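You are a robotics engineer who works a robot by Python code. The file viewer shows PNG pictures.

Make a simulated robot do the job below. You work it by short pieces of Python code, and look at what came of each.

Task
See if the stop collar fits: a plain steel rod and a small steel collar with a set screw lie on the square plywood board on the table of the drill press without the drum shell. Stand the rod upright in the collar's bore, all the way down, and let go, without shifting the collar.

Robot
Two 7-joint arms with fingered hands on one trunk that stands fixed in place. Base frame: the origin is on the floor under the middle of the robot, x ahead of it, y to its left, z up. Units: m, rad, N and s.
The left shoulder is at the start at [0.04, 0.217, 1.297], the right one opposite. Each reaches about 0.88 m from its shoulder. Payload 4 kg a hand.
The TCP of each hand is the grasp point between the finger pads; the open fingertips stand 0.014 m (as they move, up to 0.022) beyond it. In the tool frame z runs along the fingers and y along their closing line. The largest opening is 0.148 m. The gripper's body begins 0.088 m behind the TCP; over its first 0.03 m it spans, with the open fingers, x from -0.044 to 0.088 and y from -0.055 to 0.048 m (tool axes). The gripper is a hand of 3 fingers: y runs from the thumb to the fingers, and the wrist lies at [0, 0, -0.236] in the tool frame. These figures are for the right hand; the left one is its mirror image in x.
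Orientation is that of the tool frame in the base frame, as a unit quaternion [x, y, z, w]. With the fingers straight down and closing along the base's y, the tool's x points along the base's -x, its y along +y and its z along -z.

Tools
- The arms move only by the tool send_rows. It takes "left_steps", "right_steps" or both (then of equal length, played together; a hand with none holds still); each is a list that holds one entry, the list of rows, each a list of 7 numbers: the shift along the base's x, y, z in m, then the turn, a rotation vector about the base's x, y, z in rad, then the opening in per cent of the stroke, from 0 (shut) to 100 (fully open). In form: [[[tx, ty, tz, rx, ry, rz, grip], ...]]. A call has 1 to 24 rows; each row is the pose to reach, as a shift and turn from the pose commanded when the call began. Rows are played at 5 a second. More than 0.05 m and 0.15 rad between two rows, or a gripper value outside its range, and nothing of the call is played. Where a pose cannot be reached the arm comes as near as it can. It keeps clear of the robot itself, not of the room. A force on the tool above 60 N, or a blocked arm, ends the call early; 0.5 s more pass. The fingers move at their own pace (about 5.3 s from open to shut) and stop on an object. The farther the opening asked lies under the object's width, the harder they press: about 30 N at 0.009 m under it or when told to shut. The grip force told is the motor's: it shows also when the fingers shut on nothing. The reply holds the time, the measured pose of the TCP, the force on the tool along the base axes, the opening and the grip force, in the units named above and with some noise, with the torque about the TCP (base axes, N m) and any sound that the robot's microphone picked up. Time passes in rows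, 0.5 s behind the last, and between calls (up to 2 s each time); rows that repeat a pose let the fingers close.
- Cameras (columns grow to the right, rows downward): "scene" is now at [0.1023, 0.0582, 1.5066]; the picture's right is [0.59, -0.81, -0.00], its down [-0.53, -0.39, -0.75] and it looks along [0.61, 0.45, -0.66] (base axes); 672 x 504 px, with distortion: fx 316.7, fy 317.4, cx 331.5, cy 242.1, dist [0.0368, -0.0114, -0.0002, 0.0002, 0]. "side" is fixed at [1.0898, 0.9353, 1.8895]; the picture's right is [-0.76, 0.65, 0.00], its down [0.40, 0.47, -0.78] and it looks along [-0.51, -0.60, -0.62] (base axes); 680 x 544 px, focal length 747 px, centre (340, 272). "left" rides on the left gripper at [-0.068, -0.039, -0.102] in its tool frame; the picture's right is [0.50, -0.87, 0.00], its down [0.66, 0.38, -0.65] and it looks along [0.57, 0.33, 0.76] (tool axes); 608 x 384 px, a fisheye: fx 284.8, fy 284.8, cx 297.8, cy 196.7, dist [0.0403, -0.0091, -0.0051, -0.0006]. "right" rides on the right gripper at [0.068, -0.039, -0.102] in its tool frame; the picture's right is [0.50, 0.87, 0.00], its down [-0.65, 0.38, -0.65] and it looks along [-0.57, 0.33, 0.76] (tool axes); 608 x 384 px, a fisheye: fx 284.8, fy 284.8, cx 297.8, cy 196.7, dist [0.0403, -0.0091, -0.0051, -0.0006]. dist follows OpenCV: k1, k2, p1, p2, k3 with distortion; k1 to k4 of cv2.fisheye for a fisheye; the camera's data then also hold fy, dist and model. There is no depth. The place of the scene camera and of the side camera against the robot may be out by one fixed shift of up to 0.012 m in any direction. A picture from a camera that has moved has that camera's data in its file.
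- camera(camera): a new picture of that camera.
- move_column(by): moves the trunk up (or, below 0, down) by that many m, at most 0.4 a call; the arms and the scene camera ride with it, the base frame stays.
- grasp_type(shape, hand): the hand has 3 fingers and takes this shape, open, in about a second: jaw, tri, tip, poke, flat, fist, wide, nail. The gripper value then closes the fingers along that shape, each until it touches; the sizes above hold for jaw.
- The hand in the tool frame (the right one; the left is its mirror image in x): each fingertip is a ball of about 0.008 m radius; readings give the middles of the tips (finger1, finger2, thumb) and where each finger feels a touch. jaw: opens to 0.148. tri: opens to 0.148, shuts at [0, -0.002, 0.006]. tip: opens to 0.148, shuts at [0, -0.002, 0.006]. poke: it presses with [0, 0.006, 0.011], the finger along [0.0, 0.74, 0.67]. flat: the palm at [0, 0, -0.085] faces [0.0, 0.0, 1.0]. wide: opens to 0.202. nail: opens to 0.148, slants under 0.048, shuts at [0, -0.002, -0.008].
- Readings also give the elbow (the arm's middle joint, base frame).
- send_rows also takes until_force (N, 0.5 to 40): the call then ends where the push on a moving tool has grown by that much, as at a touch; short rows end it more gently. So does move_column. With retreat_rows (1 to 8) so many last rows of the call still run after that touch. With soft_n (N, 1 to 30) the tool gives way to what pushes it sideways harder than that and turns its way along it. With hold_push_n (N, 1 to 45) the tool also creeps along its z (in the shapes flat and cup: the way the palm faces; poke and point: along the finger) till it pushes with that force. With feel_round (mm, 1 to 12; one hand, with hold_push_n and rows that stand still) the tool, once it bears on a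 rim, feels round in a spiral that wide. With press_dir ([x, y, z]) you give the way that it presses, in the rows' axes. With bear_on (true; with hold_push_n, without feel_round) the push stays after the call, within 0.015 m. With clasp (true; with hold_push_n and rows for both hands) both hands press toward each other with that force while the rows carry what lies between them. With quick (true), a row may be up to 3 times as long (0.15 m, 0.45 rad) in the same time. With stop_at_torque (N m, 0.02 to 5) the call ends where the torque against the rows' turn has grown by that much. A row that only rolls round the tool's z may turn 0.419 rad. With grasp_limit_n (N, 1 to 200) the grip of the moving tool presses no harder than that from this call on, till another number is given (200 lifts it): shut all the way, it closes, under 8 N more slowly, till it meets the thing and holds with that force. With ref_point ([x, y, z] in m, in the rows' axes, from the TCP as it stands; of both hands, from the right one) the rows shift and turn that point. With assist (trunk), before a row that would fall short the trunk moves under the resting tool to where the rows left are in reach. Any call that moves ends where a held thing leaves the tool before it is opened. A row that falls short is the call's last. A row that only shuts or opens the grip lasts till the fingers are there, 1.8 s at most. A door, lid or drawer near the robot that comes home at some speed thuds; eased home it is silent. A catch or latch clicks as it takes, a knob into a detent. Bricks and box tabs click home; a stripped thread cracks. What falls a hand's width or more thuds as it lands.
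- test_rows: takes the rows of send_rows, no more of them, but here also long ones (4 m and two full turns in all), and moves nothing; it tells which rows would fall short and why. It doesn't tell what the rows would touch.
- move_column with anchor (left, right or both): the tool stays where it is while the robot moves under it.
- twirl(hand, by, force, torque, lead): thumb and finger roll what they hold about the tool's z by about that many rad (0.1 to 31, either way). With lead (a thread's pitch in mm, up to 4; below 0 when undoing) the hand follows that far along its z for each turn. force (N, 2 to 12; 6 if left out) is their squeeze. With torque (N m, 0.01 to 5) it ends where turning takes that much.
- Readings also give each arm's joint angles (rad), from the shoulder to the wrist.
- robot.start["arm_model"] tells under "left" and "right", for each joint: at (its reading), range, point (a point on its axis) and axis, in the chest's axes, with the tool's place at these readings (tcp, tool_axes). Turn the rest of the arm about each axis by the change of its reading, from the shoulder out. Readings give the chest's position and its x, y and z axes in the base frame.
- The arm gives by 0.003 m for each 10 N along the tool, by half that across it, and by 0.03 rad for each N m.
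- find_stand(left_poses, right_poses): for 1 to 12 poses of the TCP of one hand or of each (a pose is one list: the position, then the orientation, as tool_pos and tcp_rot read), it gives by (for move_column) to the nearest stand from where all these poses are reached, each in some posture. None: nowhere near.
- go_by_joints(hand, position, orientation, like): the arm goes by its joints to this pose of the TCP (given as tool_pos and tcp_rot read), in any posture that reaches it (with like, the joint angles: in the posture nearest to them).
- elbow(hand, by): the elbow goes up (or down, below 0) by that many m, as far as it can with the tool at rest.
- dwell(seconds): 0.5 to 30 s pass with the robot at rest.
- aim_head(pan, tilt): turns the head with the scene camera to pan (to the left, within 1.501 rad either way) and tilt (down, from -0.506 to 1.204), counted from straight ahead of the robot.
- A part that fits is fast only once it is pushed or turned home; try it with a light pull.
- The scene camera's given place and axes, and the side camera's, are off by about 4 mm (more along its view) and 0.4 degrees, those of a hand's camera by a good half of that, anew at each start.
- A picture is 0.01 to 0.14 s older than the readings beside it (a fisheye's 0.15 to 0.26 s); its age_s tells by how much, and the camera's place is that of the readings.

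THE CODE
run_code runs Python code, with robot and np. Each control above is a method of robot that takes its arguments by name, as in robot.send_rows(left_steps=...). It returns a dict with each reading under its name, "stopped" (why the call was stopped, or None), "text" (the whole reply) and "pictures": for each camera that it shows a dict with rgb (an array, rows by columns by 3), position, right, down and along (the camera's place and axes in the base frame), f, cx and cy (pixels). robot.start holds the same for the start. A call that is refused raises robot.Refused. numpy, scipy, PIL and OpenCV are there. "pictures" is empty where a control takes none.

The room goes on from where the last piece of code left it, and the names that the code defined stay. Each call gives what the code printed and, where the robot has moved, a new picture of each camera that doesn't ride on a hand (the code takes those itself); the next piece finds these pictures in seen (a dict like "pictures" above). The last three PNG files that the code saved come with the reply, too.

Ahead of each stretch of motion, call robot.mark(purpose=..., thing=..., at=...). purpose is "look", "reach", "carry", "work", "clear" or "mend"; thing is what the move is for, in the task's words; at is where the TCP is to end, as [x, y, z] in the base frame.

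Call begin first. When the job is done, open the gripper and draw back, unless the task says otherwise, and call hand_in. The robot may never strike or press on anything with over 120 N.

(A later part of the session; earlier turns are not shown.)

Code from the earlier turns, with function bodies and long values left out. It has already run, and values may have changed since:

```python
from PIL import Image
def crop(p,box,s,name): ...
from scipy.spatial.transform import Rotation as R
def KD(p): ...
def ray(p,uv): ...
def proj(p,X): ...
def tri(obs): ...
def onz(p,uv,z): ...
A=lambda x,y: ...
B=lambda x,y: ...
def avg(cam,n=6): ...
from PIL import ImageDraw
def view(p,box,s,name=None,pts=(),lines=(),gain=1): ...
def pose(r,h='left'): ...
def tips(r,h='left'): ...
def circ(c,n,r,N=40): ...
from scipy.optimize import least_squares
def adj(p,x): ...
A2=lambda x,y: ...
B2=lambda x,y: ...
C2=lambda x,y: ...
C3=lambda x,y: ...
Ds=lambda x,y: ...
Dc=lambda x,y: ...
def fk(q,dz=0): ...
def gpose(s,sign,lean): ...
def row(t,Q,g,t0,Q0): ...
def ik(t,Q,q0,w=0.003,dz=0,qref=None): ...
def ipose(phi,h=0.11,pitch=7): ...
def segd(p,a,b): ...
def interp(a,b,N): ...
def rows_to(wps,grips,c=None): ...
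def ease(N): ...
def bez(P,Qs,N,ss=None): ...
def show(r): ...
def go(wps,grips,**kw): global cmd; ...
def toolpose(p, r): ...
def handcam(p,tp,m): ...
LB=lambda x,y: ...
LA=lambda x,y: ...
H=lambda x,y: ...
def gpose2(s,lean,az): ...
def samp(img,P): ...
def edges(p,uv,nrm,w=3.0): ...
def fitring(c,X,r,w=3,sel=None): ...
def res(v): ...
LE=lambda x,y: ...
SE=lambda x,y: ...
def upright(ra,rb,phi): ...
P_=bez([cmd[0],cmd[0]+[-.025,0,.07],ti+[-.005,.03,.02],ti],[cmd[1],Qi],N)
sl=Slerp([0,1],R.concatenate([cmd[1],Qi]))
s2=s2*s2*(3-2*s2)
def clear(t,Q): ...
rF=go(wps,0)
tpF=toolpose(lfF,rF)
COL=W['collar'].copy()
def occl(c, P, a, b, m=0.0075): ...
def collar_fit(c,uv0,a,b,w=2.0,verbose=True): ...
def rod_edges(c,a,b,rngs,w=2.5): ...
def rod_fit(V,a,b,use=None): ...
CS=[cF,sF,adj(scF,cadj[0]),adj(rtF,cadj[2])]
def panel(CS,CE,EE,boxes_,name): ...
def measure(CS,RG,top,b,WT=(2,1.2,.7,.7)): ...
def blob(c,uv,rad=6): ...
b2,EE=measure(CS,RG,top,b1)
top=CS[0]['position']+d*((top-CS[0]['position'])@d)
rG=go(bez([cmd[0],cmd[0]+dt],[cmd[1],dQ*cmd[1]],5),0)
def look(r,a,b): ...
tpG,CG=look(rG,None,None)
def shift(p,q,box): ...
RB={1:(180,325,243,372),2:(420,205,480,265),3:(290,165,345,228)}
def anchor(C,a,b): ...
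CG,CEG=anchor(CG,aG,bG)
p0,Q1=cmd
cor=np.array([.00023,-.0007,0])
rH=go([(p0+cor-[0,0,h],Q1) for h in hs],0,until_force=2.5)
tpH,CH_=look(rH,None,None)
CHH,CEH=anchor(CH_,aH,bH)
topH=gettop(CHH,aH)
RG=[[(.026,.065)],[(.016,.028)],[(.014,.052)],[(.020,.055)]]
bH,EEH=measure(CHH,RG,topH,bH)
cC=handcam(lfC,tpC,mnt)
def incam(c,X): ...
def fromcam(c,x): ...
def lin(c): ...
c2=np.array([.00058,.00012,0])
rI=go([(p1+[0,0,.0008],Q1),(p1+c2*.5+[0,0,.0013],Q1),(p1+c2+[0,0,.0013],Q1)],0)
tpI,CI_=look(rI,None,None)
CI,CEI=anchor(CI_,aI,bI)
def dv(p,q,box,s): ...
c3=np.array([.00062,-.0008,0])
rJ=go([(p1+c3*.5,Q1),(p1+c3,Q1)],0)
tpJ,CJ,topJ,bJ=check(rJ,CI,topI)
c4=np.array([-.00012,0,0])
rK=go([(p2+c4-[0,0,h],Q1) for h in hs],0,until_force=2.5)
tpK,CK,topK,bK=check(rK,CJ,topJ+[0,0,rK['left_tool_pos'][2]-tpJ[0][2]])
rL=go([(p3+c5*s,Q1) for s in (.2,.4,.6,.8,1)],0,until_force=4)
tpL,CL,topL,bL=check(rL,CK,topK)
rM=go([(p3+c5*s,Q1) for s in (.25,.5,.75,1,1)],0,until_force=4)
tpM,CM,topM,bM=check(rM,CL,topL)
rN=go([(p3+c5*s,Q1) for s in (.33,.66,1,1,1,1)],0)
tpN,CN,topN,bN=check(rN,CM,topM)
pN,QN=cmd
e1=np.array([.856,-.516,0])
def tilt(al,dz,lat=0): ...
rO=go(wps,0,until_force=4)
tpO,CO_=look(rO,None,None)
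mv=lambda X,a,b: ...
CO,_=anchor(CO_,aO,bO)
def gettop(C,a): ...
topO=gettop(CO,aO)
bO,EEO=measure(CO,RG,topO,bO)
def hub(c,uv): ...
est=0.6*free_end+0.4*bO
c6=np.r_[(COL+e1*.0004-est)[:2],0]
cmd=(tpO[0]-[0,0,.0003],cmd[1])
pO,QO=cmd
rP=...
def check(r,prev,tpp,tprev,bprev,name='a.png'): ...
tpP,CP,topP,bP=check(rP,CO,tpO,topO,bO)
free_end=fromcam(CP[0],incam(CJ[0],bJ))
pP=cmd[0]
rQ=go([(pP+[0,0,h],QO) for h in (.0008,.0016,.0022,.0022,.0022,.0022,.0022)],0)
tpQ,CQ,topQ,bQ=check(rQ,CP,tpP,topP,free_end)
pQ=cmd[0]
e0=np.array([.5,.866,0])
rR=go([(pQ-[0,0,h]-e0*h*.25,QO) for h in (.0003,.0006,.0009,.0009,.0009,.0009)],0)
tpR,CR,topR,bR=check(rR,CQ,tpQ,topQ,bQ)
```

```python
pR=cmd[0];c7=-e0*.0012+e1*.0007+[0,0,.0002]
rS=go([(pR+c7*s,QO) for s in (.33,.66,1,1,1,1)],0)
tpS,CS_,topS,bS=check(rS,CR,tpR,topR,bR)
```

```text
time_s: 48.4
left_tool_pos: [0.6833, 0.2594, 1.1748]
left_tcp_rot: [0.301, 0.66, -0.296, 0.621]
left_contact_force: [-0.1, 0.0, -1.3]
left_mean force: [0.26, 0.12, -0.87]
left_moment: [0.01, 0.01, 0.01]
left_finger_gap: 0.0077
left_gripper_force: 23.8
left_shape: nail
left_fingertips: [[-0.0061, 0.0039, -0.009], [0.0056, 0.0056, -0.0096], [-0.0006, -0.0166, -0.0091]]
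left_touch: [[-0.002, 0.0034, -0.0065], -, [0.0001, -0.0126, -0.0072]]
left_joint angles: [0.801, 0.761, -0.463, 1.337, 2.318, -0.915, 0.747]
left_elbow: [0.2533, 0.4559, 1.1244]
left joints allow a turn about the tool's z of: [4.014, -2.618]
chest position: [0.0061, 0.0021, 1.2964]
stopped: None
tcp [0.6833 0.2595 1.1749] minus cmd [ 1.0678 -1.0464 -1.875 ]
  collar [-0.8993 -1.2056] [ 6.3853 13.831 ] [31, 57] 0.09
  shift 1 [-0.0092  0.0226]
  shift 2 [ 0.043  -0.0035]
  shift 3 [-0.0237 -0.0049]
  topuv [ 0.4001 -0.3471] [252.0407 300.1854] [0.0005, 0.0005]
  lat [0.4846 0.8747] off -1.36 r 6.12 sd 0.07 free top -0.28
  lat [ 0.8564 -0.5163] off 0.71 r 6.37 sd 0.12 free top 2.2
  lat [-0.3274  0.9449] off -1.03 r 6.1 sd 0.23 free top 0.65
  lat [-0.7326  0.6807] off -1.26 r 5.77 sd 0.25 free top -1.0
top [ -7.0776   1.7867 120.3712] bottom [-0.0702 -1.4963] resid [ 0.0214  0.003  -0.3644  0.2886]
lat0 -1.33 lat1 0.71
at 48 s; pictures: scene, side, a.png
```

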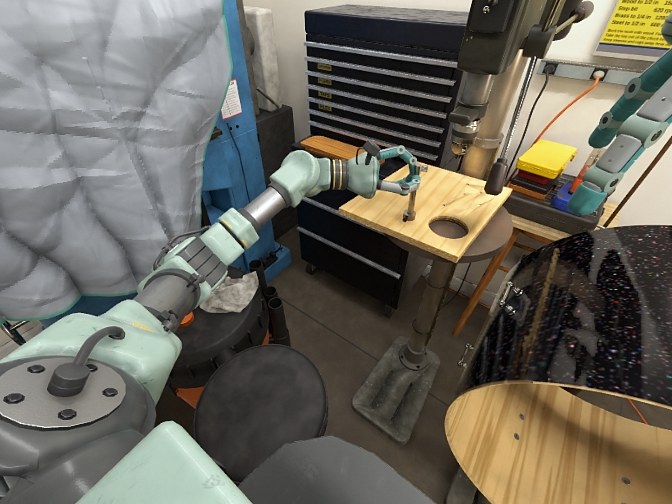

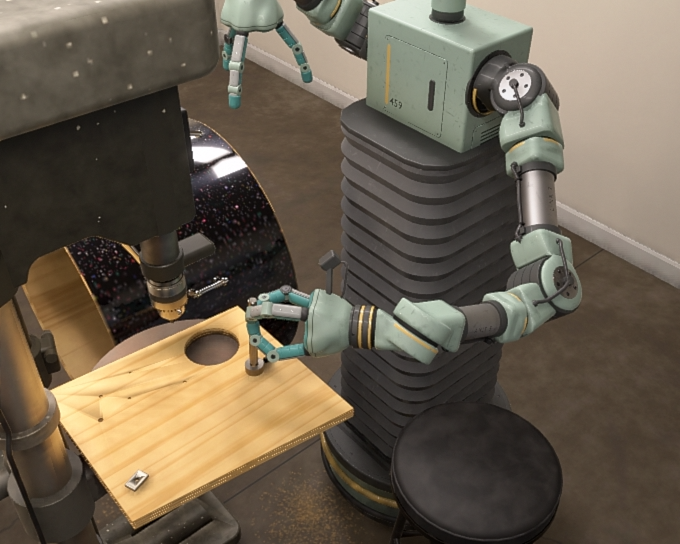

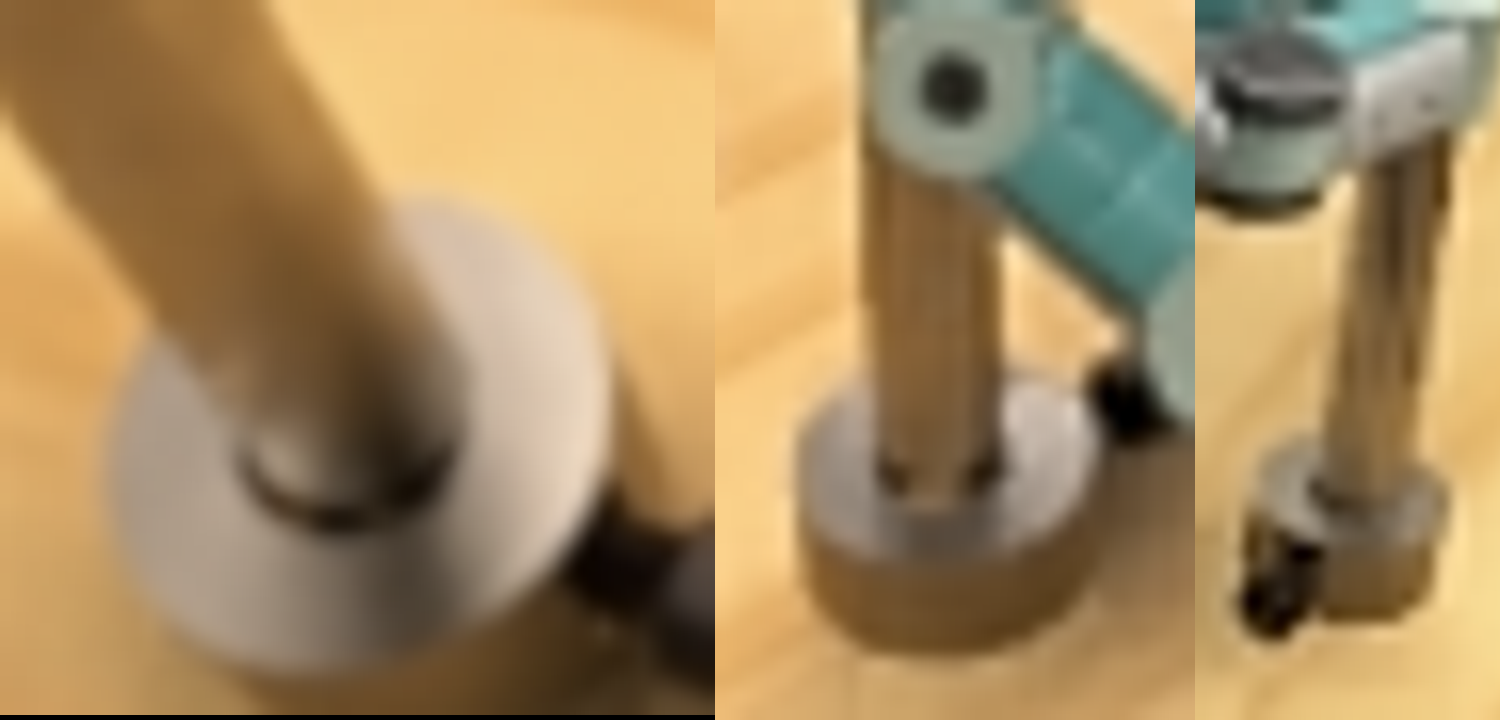

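```python
def jac(q):
    P,M=fk(q);J=np.zeros((6,7))
    for i in range(7):
        d=np.array(q,float);d[i]+=1e-5;P2,M2=fk(d);J[:3,i]=(P2[-1]-P[-1])/1e-5;J[3:,i]=R.from_matrix(M2@M.T).as_rotvec()/1e-5
    return J
# true commanded poses, row by row (stops: as far as the tool got)
seq={}
seq['F']=[(p[0],sl(s)) for p,s in zip(P_,s2)][-4:]
seq['G']=[(p0,Q1)]
seq['H']=[(p0+cor-[0,0,h],Q1) for h in (.0005,.0075,.0052)];x=seq['H'][-1][0]
seq['I']=[(x+[0,0,.0008],Q1),(x+c2*.5+[0,0,.0013],Q1),(x+c2+[0,0,.0013],Q1)];x=seq['I'][-1][0]
seq['J']=[(x+c3,Q1)];x=x+c3
seq['K']=[(x+c4-[0,0,h],Q1) for h in (.0005,.003,.0022)];x=seq['K'][-1][0]
x=x+[-.00085,.00075,-.0004];seq['L']=[(x,Q1)]
x=x+[-.0006,.00055,0];seq['M']=[(x,Q1)]
x=x+[0,0,.0005];seq['N']=[(x,Q1)];print(x-pN)
seq['O']=[tilt(5*s,.0003*s,.0003*s) for s in ease(8)]+[tilt(5,.0022,.0005),tilt(5,.0003,.0003)];off=seq['O'][-1][0]-pO;print('off',off)
seq['P']=[(off+pO+c6*a+[0,0,h],QO) for a,h in [(0,.0006),(.3,.0011),(.7,.0012),(1,.0012),(1,.0009)]]
seq['Q']=[(off+pQ,QO)];seq['R']=[(off+pR,QO)];seq['S']=[(off+cmd[0],QO)]
RR=dict(F=rF,G=rG,H=rH,I=rI,J=rJ,K=rK,L=rL,M=rM,N=rN,O=rO,P=rP,Q=rQ,R=rR,S=rS)
TP=dict(F=tpF,G=tpG,H=tpH,I=tpI,J=tpJ,K=tpK,L=tpL,M=tpM,N=tpN,O=tpO,P=tpP,Q=tpQ,R=tpR,S=tpS)
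CC=dict(F=CS,G=CG,H=CHH,I=CI,J=CJ,K=CK,L=CL,M=CM,N=CN,O=CO,P=CP,Q=CQ,R=CR,S=CS_)
ks=list(seq)
for a,b in zip(ks[:-1],ks[1:]):
    qa,qb=np.array(RR[a]['left_joint angles']),np.array(RR[b]['left_joint angles']);J=jac((qa+qb)/2)
    dx=np.r_[seq[b][-1][0]-seq[a][-1][0],(seq[b][-1][1]*seq[a][-1][1].inv()).as_rotvec()]
    print(b,'cmd dq',(np.linalg.pinv(J)@dx*1e3).round(1),'read',((qb-qa)*1e3).round(0),'err',((TP[b][0]-seq[b][-1][0])*1e3).round(1),((TP[b][1]*seq[b][-1][1].inv()).as_rotvec()*1e3).round(1),'fk-meas',((fk(qb)[0][-1]-TP[b][0])*1e3).round(1))
print(J.round(2));print(np.linalg.svd(J)[2][-1]);print(np.linalg.pinv(J).round(2))
```

```text
[0. 0. 0.]
off [ 0.0017  0.0002 -0.0025]
G cmd dq [-33.  -14.4  24.8  -9.   18.    7.9 -44.4] read [-33. -14.  24.  -7.  16.   7. -40.] err [-1.3 -0.3 -1.3] [ 1.3  3.8 -1.8] fk-meas [-4.9 -2.   4.9]
H cmd dq [ -9.2  -5.3   3.5  -4.4   1.1   1.5 -12.5] read [ -9.  -4.   4.  -5.   1.   0. -11.] err [-1.7  0.3  0. ] [ 0.5  2.6 -0.9] fk-meas [-4.6 -1.7  3.6]
I cmd dq [ 4.  -0.3 -1.2 -2.1  0.1 -1.8  2.2] read [ 2.  2.  0.  4. -1.  0.  2.] err [-2.4  0.3 -0.8] [ 1.   2.4 -0.9] fk-meas [-5.  -1.9  5.2]
J cmd dq [ 1.6 -2.1 -1.2 -1.4 -1.7  0.7  0.4] read [ 3. -3. -2. -4. -2.  0.  2.] err [-1.2  0.7  0.7] [ 1.   4.9 -0.3] fk-meas [-5.6 -2.2  3.5]
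K cmd dq [-4.4 -1.5  1.9 -1.5  1.1  0.3 -5.5] read [-2. -2.  2. -3.  2. -2. -4.] err [-1.5  0.7  1. ] [ 1.6  4.  -1.4] fk-meas [-5.1 -2.1  4.3]
L cmd dq [-3.   2.3  1.6  2.4  1.6 -0.  -0.9] read [-3.  2.  3.  1.  1.  0. -2.] err [-1.3  0.6  1. ] [-0.3  2.7 -1. ] fk-meas [-4.8 -1.4  4.5]
M cmd dq [-1.6  1.9  0.9  1.9  1.  -0.1  0. ] read [ 2.  0. -2.  0.  0. -1.  2.] err [-0.9  0.2  1. ] [ 0.5  3.4 -1.5] fk-meas [-4.7 -2.1  4.8]
N cmd dq [ 0.9  0.4 -0.4  0.5 -0.3  0.   1.3] read [-2.  1.  0.  2.  0.  1.  0.] err [-0.9  0.3  0.5] [ 0.8  3.8 -1.4] fk-meas [-5.2 -2.2  4.1]
O cmd dq [ -79.4  -20.3   89.7   11.9   56.4   13.  -121.1] read [ -77.  -19.   89.   14.   56.   12. -113.] err [-1.7 -0.2  2.8] [-0.3  7.2 -0.4] fk-meas [-4.6 -1.9  3.3]
P cmd dq [ 6.4 -4.  -3.3 -4.9 -2.9 -0.1  1.8] read [ 7. -5. -3. -9. -3. -1.  0.] err [-1.4 -0.7  1.1] [-1.   7.2  0.1] fk-meas [-4.2 -0.7  4.4]
Q cmd dq [ 3.8  2.2 -2.   2.5 -1.5  0.9  5.6] read [2. 2. 0. 4. 0. 1. 3.] err [-1.1  1.2  0.9] [ 0.2  7.2 -1.2] fk-meas [-4.9 -2.6  4.9]
R cmd dq [-1.9 -0.7  0.6  0.   0.   0.5 -1.9] read [-2. -2.  0. -2.  2. -1. -3.] err [-1.4  1.3  0.1] [ 0.8  6.6 -1.3] fk-meas [-4.5 -3.2  4.9]
S cmd dq [ 0.2 -0.6 -2.   3.6 -3.9  4.3  2.4] read [ 0.  0. -4.  9. -9.  8.  5.] err [-0.6 -1.2  0.6] [-0.8  6.7 -1.6] fk-meas [-5.7 -2.   4.5]
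[[ 0.12 -0.03  0.06 -0.18 -0.06  0.12 -0.  ]
 [ 0.    0.54  0.26 -0.32 -0.06  0.09 -0.  ]
 [ 0.64  0.03  0.42  0.25  0.15  0.14  0.  ]
 [-0.    0.7  -0.52  0.13 -0.94 -0.74 -0.64]
 [-1.   -0.   -0.69 -0.65  0.15 -0.01  0.77]
 [-0.    0.72  0.5  -0.75 -0.3   0.67  0.05]]
[ 0.1846  0.2691 -0.5993 -0.0001  0.4733  0.4028 -0.3848]
[[ 2.85  0.09  1.75  0.43  0.49 -0.51]
 [-2.39  0.6   0.98  0.34  0.4   0.37]
 [-0.5   1.27 -0.92 -0.56 -0.76 -0.17]
 [-5.22 -2.39  1.14  0.23  0.11  1.3 ]
 [ 0.67  2.68 -0.68 -0.72 -0.27 -1.44]
 [-2.52 -2.99  0.42 -0.03  0.05  2.  ]
 [-1.33 -1.35  2.57  0.4   1.41  0.61]]
at 48 s; pictures: none, as the robot has not moved
```

```python
pS=cmd[0];c8=e0*.001-e1*.00015
rT=go([(pS+c8*s,QO) for s in (.33,.66,1,1,1)],0)
tpT,CT,topT,bT=check(rT,CS_,tpS,topS,bS)
```

```text
time_s: 49.5
left_tool_pos: [0.6831, 0.2614, 1.1743]
left_tcp_rot: [0.3, 0.66, -0.296, 0.622]
left_contact_force: [0.5, -0.7, -1.6]
left_mean force: [-0.02, -0.35, -1.04]
left_moment: [-0.03, 0.04, -0.02]
left_finger_gap: 0.0077
left_gripper_force: 23.7
left_shape: nail
left_fingertips: [[-0.0061, 0.0039, -0.009], [0.0056, 0.0056, -0.0096], [-0.0006, -0.0166, -0.0091]]
left_touch: [[-0.0022, 0.0045, -0.0063], -, [0.0007, -0.0115, -0.0068]]
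left_joint angles: [0.801, 0.761, -0.459, 1.332, 2.321, -0.92, 0.745]
left_elbow: [0.2533, 0.4559, 1.1244]
left joints allow a turn about the tool's z of: [4.014, -2.618]
chest position: [0.0061, 0.002, 1.2964]
stopped: None
tcp [0.6832 0.2616 1.1744] minus cmd [ 0.6069  0.1061 -2.3973]
  collar [-1.419  -0.8933] [ 6.3    13.7801] [0, 57] 0.147
  shift 1 [-0.029   0.0295]
  shift 2 [ 0.0457 -0.0015]
  shift 3 [-0.0162  0.0297]
  topuv [ 0.3578 -0.1194] [252.7351 301.0287] [0.0007, 0.0007]
  lat [0.4983 0.867 ] off 0.39 r 6.09 sd 0.07 free top -0.34
  lat [ 0.8564 -0.5162] off 0.09 r 5.94 sd 0.1 free top 1.85
  lat [-0.3274  0.9449] off 0.37 r 5.99 sd 0.25 free top 0.5
  lat [-0.7326  0.6807] off -0.31 r 5.79 sd 0.25 free top -1.6
top [ -6.9583   3.8002 119.9858] bottom [0.3165 0.2839] resid [ 0.0091  0.0366 -0.2019  0.2667]
lat0 0.4 lat1 0.12
at 50 s; pictures: scene, side, a.png
```

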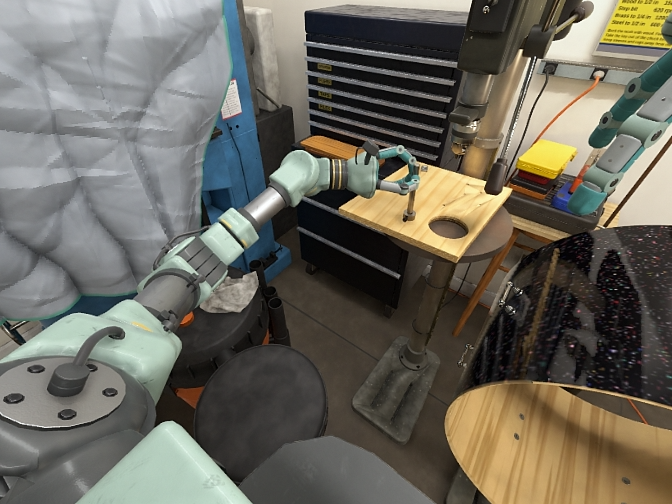

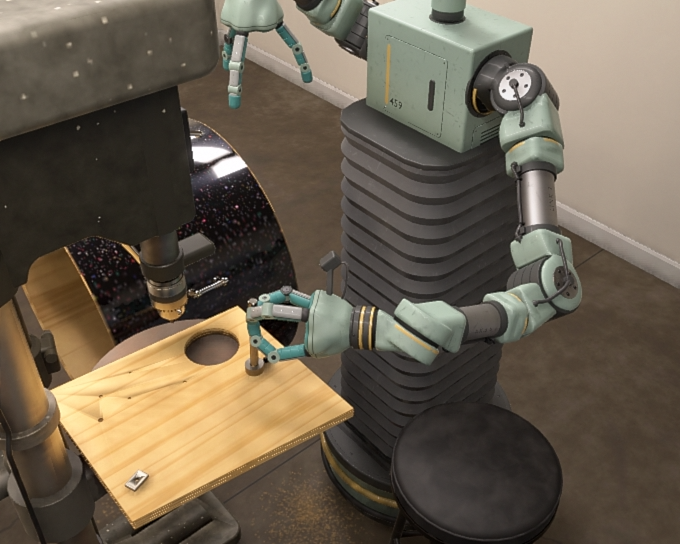

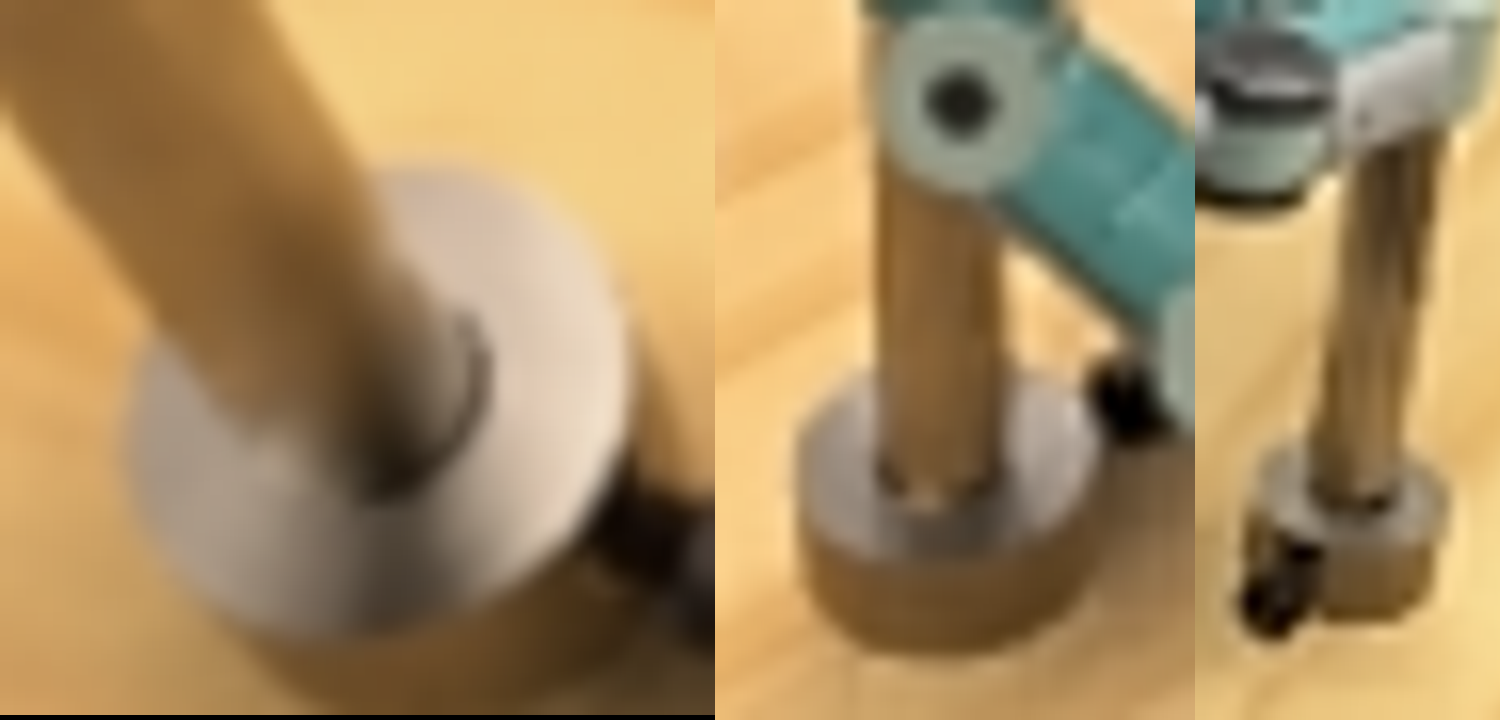

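```python
def lat0_fine(c,t,b):
    ax=(b-t)/np.linalg.norm(b-t);v=COL-c['position'];lat=np.array([-v[1],v[0],0]);lat/=np.linalg.norm(lat)
    E=rod_edges(c,t,b,[(.026,.068),(.027,.068),(.1115,.117),(.1125,.117),(.112,.117)],2.0);D=[ray(c,e) for e in E]
    def f(x):
        B_=b+x[0]*lat;A_=t+x[2]*lat;ax=(B_-A_)/np.linalg.norm(B_-A_);rr=[]
        for sg,d in zip((1,-1),D):
            m=np.cross(ax,d);m/=np.linalg.norm(m,axis=1)[:,None];rr.append(m@(c['position']-B_)-sg*x[1])
        return np.concatenate(rr)
    o=least_squares(f,[0,.006,0],loss='soft_l1',f_scale=.0001,x_scale=.001)
    return round(((b-COL)@lat+o.x[0])*1e3,2)
for nm,C,t,b in [('H',CHH,topH,bH),('K',CK,topK,bK),('N',CN,topN,bN),('Q',CQ,topQ,bQ),('R',CR,topR,bR),('S',CS_,topS,bS),('T',CT,topT,bT)]:
    print(nm,lat0_fine(C[0],t,b),round((b-COL)@e1*1e3,2))
def flat(c,s=22):
    g_=np.arange(-11*s,11*s)/s*1e-3;a,b=np.meshgrid(g_,g_)
    X=COL-a[...,None]*e0-b[...,None]*e1;uv=proj(c,X.reshape(-1,3)).reshape(a.shape+(2,))
    im=Image.fromarray(np.clip(samp(c['rgb'],uv),0,255).astype(np.uint8));d=ImageDraw.Draw(im);m=11*s
    for k in range(36):
        x,y=m+6.4*s*np.cos(k*np.pi/18),m+6.4*s*np.sin(k*np.pi/18);d.point([x,y],fill='red')
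    d.line([m,m+7*s,m,2*m],fill='red');return im
im=Image.new('RGB',(484*3,484*2))
for k,C in enumerate((CHH,CK,CN,CR,CS_,CT)): im.paste(flat(C[0]),(484*(k%3),484*(k//3)))
im.save('a.png')
```

```text
H -0.3 -0.17
K -0.05 0.88
N -0.09 0.54
Q 1.12 -0.29
R 1.35 -0.34
S -1.31 0.71
T 0.5 0.12
at 50 s; pictures: a.png
```

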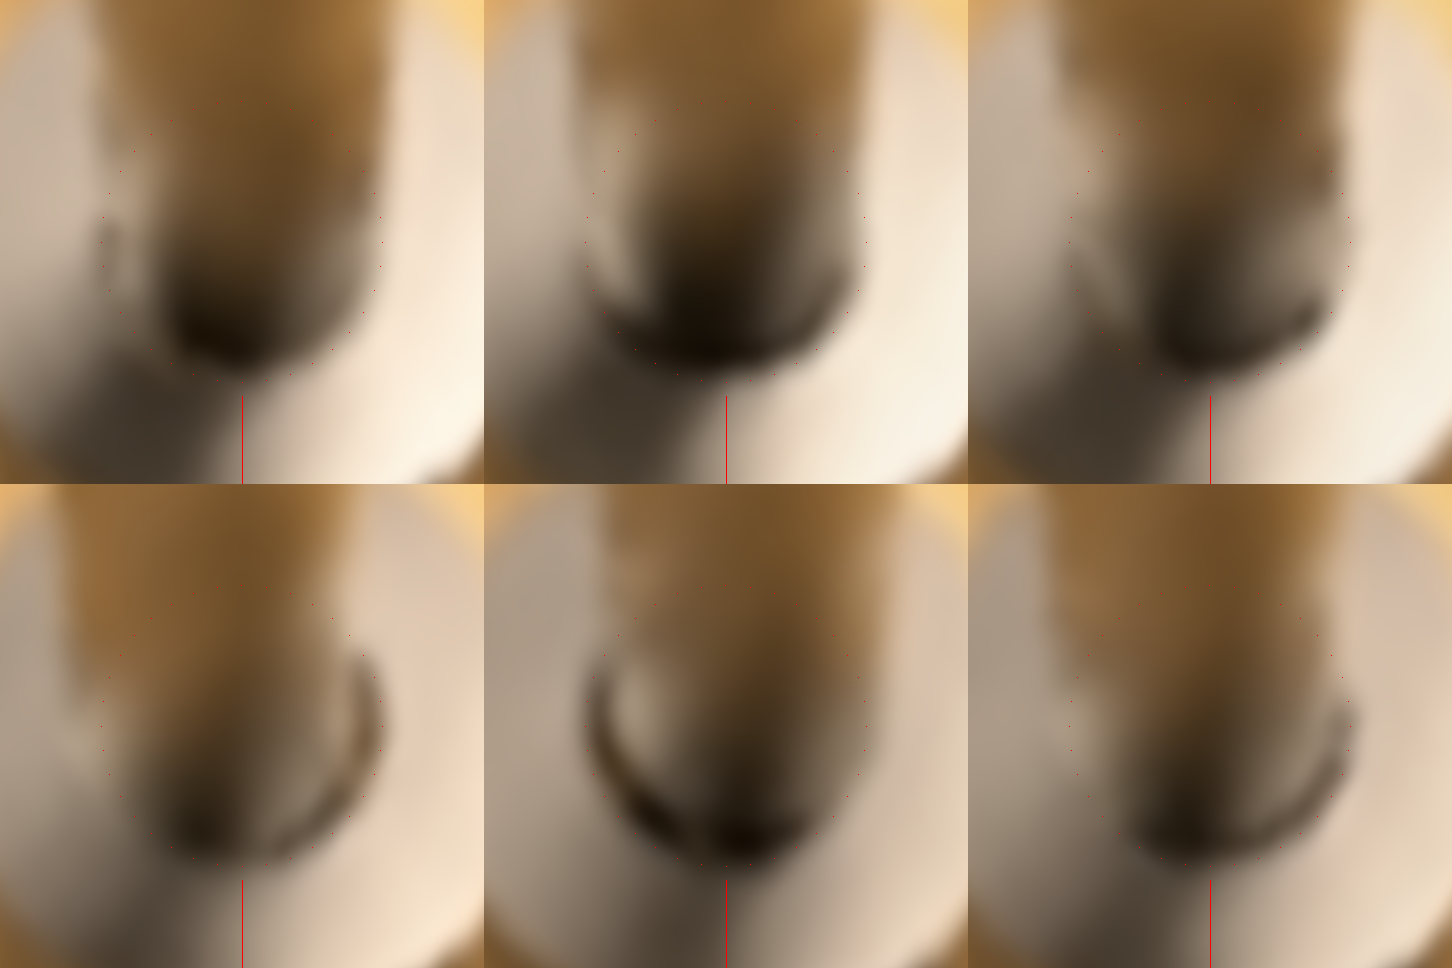

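```python
robot.mark(purpose='carry',thing='plain steel rod',at=(pN-[0,0,.014]).tolist())
try:
    rU=robot.move_column(by=-0.0025,until_force=5);show(rU)
    cmd=(cmd[0]-[0,0,.0025],cmd[1])
    tpU,CU,topU,bU=check(rU,CT,tpT,topT,bT);print(lat0_fine(CU[0],topU,bU))
except robot.Refused as ex: print('refused',ex)
```

```text
time_s: 50.2
left_tool_pos: [0.6825, 0.2625, 1.1738]
left_tcp_rot: [0.3, 0.66, -0.296, 0.623]
left_contact_force: [-0.2, 0.5, -0.2]
left_moment: [-0.01, -0.03, 0.0]
left_finger_gap: 0.0077
left_gripper_force: 24.1
left_shape: nail
left_fingertips: [[-0.0061, 0.0039, -0.009], [0.0056, 0.0056, -0.0096], [-0.0006, -0.0166, -0.0091]]
left_touch: [[-0.0017, 0.0039, -0.0055], -, [0.0004, -0.0123, -0.007]]
left_joint angles: [0.799, 0.759, -0.457, 1.328, 2.325, -0.922, 0.74]
left_elbow: [0.2567, 0.4587, 1.1262]
chest position: [0.0061, 0.0021, 1.2964]
stopped: None
tcp [0.6827 0.2623 1.1738] minus cmd [ 0.1037  0.8205 -0.4367]
  collar [-1.7679 -0.319 ] [ 6.3  13.81] [0, 57] 0.139
  shift 1 [-0.0273  0.0069]
  shift 2 [ 0.0456 -0.0176]
  shift 3 [0.0066 0.1039]
  topuv [ 0.3519 -0.1665] [253.6079 301.1839] [0.0005, 0.0005]
  lat [0.4983 0.867 ] off 0.47 r 6.07 sd 0.07 free top -0.33
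  lat [ 0.8564 -0.5162] off 0.04 r 6.12 sd 0.19 free top 3.88
  lat [-0.3274  0.9449] off 0.28 r 6.01 sd 0.27 free top -0.72
  lat [-0.7326  0.6807] off -0.61 r 5.75 sd 0.34 free top -2.35
top [ -7.8628   4.3516 119.8816] bottom [0.3985 0.3113] resid [-0.0039  0.1443 -0.1189  0.5272]
lat0 0.47 lat1 0.18
0.58
at 50 s; pictures: scene, side, a.png
```

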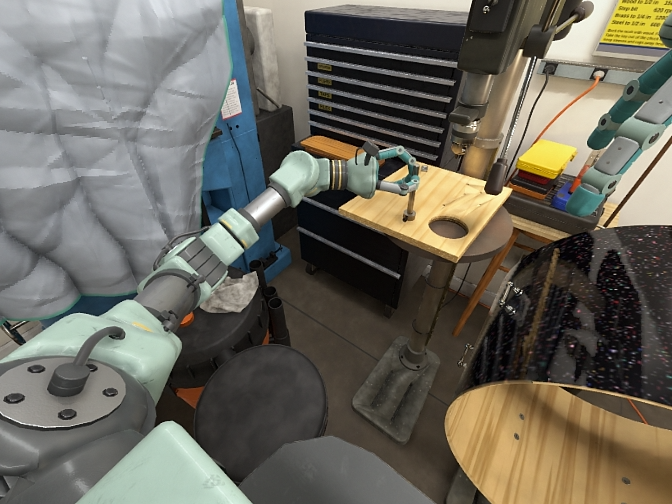

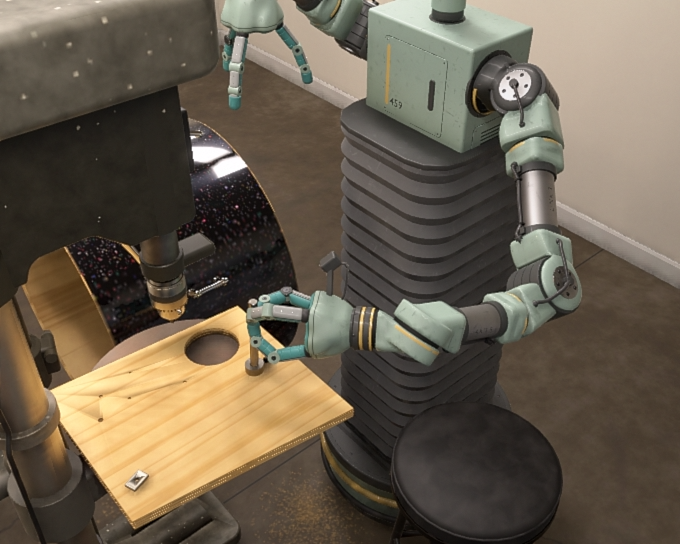

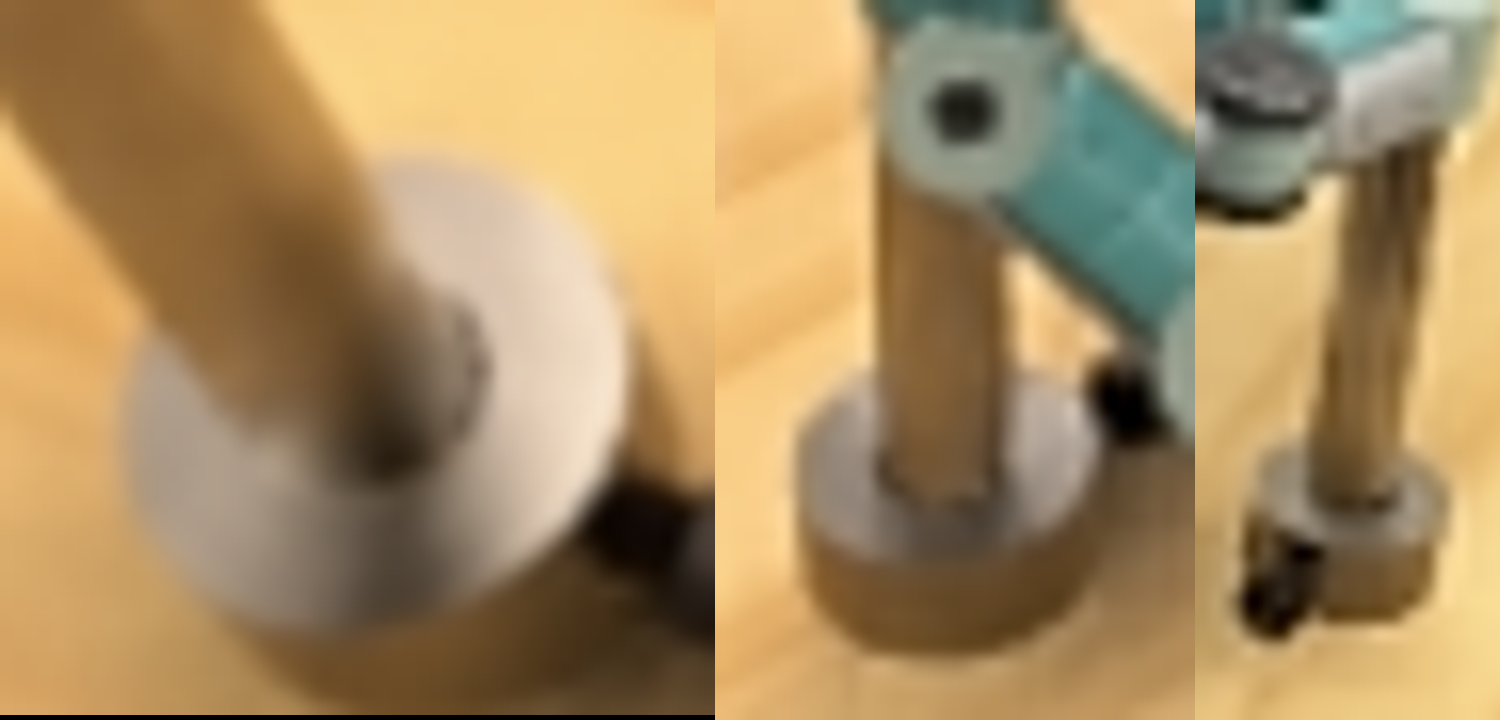

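```python
print(rU['trunk travel left (down, up)'],rT['trunk travel left (down, up)'])
cmd=(tpU[0].copy(),QO);pU=cmd[0];pivU=np.r_[bU[:2],COL[2]]
def twist(a,dz,lat=0):
    d=R.from_rotvec([0,0,np.radians(a)]);return (pivU+d.apply(pU-pivU)-[0,0,dz]-e0*lat,d*QO)
wps=[twist(0,.0004),twist(0,.0008),twist(0,.001)]+[twist(-8*s,.001+.0012*s*s,.0005*s) for s in np.linspace(0,1,11)[1:]]+[twist(-8,h,.0005) for h in (.0027,.0032,.0037,.004)]
tr=robot.test_rows(left_steps=[rows_to(wps,[0]*len(wps))]);print(tr['text'].split('\n')[0])
if 'every row' in tr['text']:
    robot.mark(purpose='work',thing='plain steel rod',at=(pN-[0,0,.014]).tolist())
    rV=go(wps,0,until_force=8)
    tpV,CV,topV,bV=check(rV,CU,tpU,topU,bU)
```

```text
[-0.464, 0.042] [-0.466, 0.04]
every row is in reach
time_s: 53.9
left_tool_pos: [0.6824, 0.2604, 1.1733]
left_tcp_rot: [0.345, 0.634, -0.339, 0.604]
left_contact_force: [0.0, -0.5, 7.3]
left_moment: [0.0, 0.1, -0.01]
left_finger_gap: 0.0076
left_gripper_force: 23.7
left_shape: nail
left_fingertips: [[-0.0061, 0.0039, -0.009], [0.0056, 0.0056, -0.0096], [-0.0006, -0.0166, -0.0091]]
left_touch: [[-0.003, 0.004, -0.0058], -, [0.0004, -0.012, -0.0076]]
left_joint angles: [0.881, 0.702, -0.447, 1.122, 2.506, -1.206, 0.672]
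left_elbow: [0.2768, 0.4413, 1.1348]
left joints allow a turn about the tool's z of: [4.014, -2.443]
chest position: [0.0044, 0.0023, 1.295]
stopped: None
tcp [0.6825 0.2605 1.1734] minus cmd [-0.053  -1.1899  3.5289]
  collar [-0.9288 -0.5507] [ 6.2906 13.9285] [12, 58] 0.087
  shift 1 [-0.0298  0.0043]
  shift 2 [-0.0937 -0.0424]
  shift 3 [-0.2112  0.684 ]
  topuv [-0.3234 -2.645 ] [252.4829 301.5336] [0.0003, 0.0003]
  lat [0.6017 0.7987] off -0.32 r 6.15 sd 0.19 free top -0.77
  lat [ 0.8564 -0.5162] off -0.28 r 5.8 sd 0.7 free top 13.29
  lat [-0.3279  0.9447] off 0.55 r 6.03 sd 0.25 free top 0.31
  lat [-0.7315  0.6818] off 1.23 r 5.86 sd 0.19 free top -0.27
top [ -6.8099   2.6657 119.083 ] bottom [-0.6226  0.1086] resid [ 0.037  -0.3088 -0.2424 -0.7052]
lat0 -0.22 lat1 -0.59
at 54 s; pictures: scene, side, a.png
```

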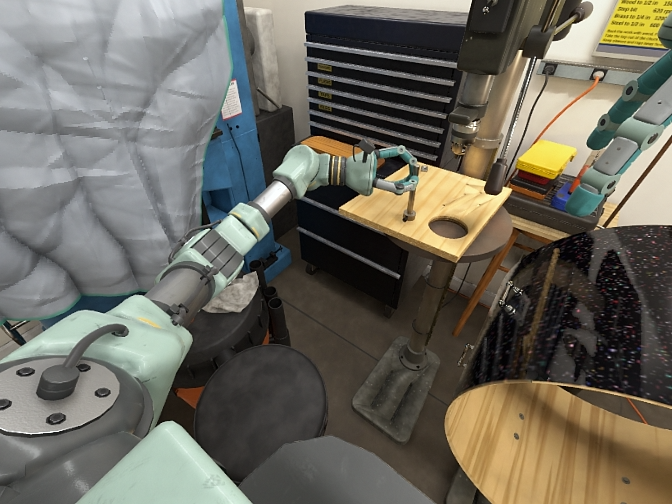

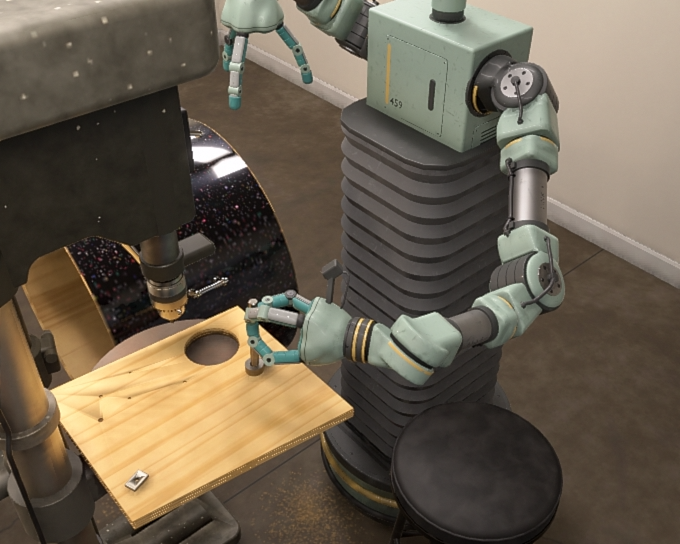

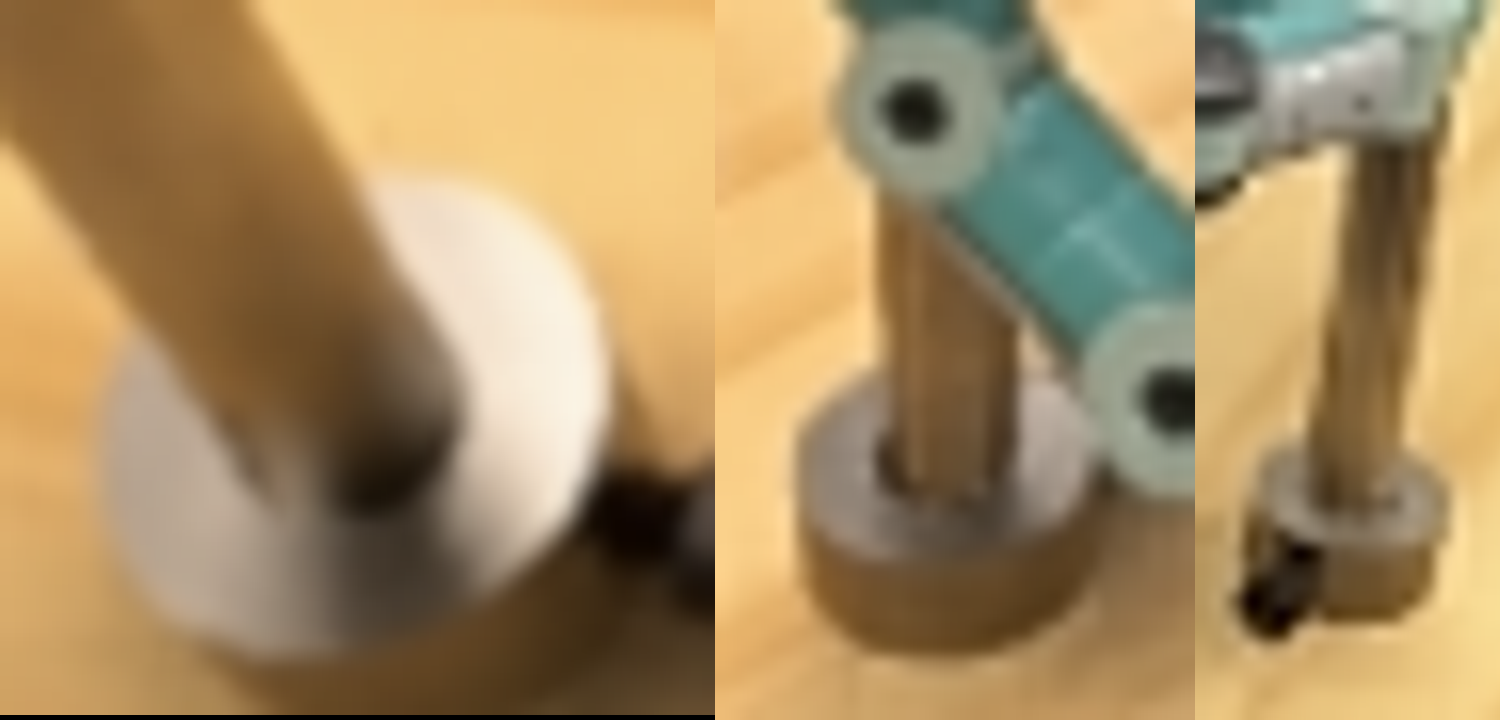

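```python
def anchor(C,a,b):
    X,E=collar_fit(C[0],proj(C[0],COL+[-.001,-.0005,0]),a,b);c=dict(C[0]);c['position']=c['position']+COL-X;out=[c];CE=[E]
    for i in (1,2,3):
        s=shift(CS[i],C[i],RB[i]);uv=np.array([(RB[i][0]+RB[i][2])/2,(RB[i][1]+RB[i][3])/2]);c=dict(C[i])
        c['position']=c['position']+onz(CS[i],uv,1.069)-onz(c,uv+s,1.069);out.append(c);CE.append(proj(c,circ(COL,[0,0,1],.014,24)))
    return out,CE
tpV,CV,topV,bV=check(rV,CU,tpV,topV,bV);print(lat0_fine(CV[0],topV,bV))
for i in (1,2,3):
    for C,t,b in ((CT,topT,bT),(CV,topV,bV)): collar_fit(C[i],proj(C[i],COL),t,b,1.5)
im=Image.new('RGB',(1484,960));im.paste(flat(CV[0]),(0,0));im.paste(flat(CU[0]),(0,476));im.paste(dv(CU[1],CV[1],(232,286,282,382),10),(484,0));im.paste(dv(CHH[1],CV[1],(232,286,282,382),10),(984,0));im.save('b.png')
cl=lin(cC);X=onz(cC,H(310,104),COL[2]);print('bore lin',fitring(cl,X,.0064,2)[1],fitring(cl,X,.014,2)[1])
measure([lin(c) for c in CS],[[(.014,.065)],[(.005,.027)],[(.005,.052)],[(.010,.055)]],top,b2);
```

```text
tcp [0.6825 0.2605 1.1734] minus cmd [-0.053  -1.1899  3.5289]
  collar [-0.9537 -0.5412] [ 6.3    13.9244] [0, 57] 0.073
  topuv [-0.3265 -2.6145] [252.2777 301.4459] [0.0004, 0.0004]
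  lat [0.6018 0.7987] off -0.31 r 6.14 sd 0.19 free top -0.79
  lat [ 0.8564 -0.5163] off -0.61 r 6.13 sd 0.97 free top 18.32
  lat [-0.3276  0.9448] off 0.89 r 6.06 sd 0.27 free top 0.51
  lat [-0.7316  0.6818] off 0.81 r 5.82 sd 0.17 free top -0.18
top [ -6.5819   2.5064 118.953 ] bottom [-0.7573  0.2294] resid [ 0.0358 -0.1525 -0.423  -0.095 ]
lat0 -0.18 lat1 -0.77
-0.19
  collar [-0.321   0.0087] [ 6.3    14.0924] [0, 59] 0.292
  collar [0.1723 0.2019] [ 6.3    13.8719] [0, 58] 0.172
  collar [-0.3582 -0.1353] [ 6.3    13.8786] [0, 58] 0.297
  collar [-0.171  -0.2556] [ 6.3    13.9086] [0, 55] 0.247
  collar [-0.3971 -0.8123] [ 6.3    13.7832] [0, 59] 0.438
  collar [-0.393  -1.4415] [ 6.3    13.7116] [0, 58] 0.269
bore lin 0.0065617920831315115 0.013994320579509337
  lat [0.4931 0.8699] off 1.51 r 6.17 sd 0.07 free top -0.07
  lat [ 0.8564 -0.5164] off -1.89 r 6.27 sd 0.43 free top -0.34
  lat [-0.3276  0.9448] off 2.7 r 6.22 sd 0.27 free top 0.97
  lat [-0.7327  0.6805] off 1.7 r 6.06 sd 0.22 free top -0.77
top [  0.4883   0.0115 132.1822] bottom [-0.815  2.212] resid [ 0.0167  0.0471 -0.3421  0.4063]
at 54 s; pictures: a.png, b.png
```

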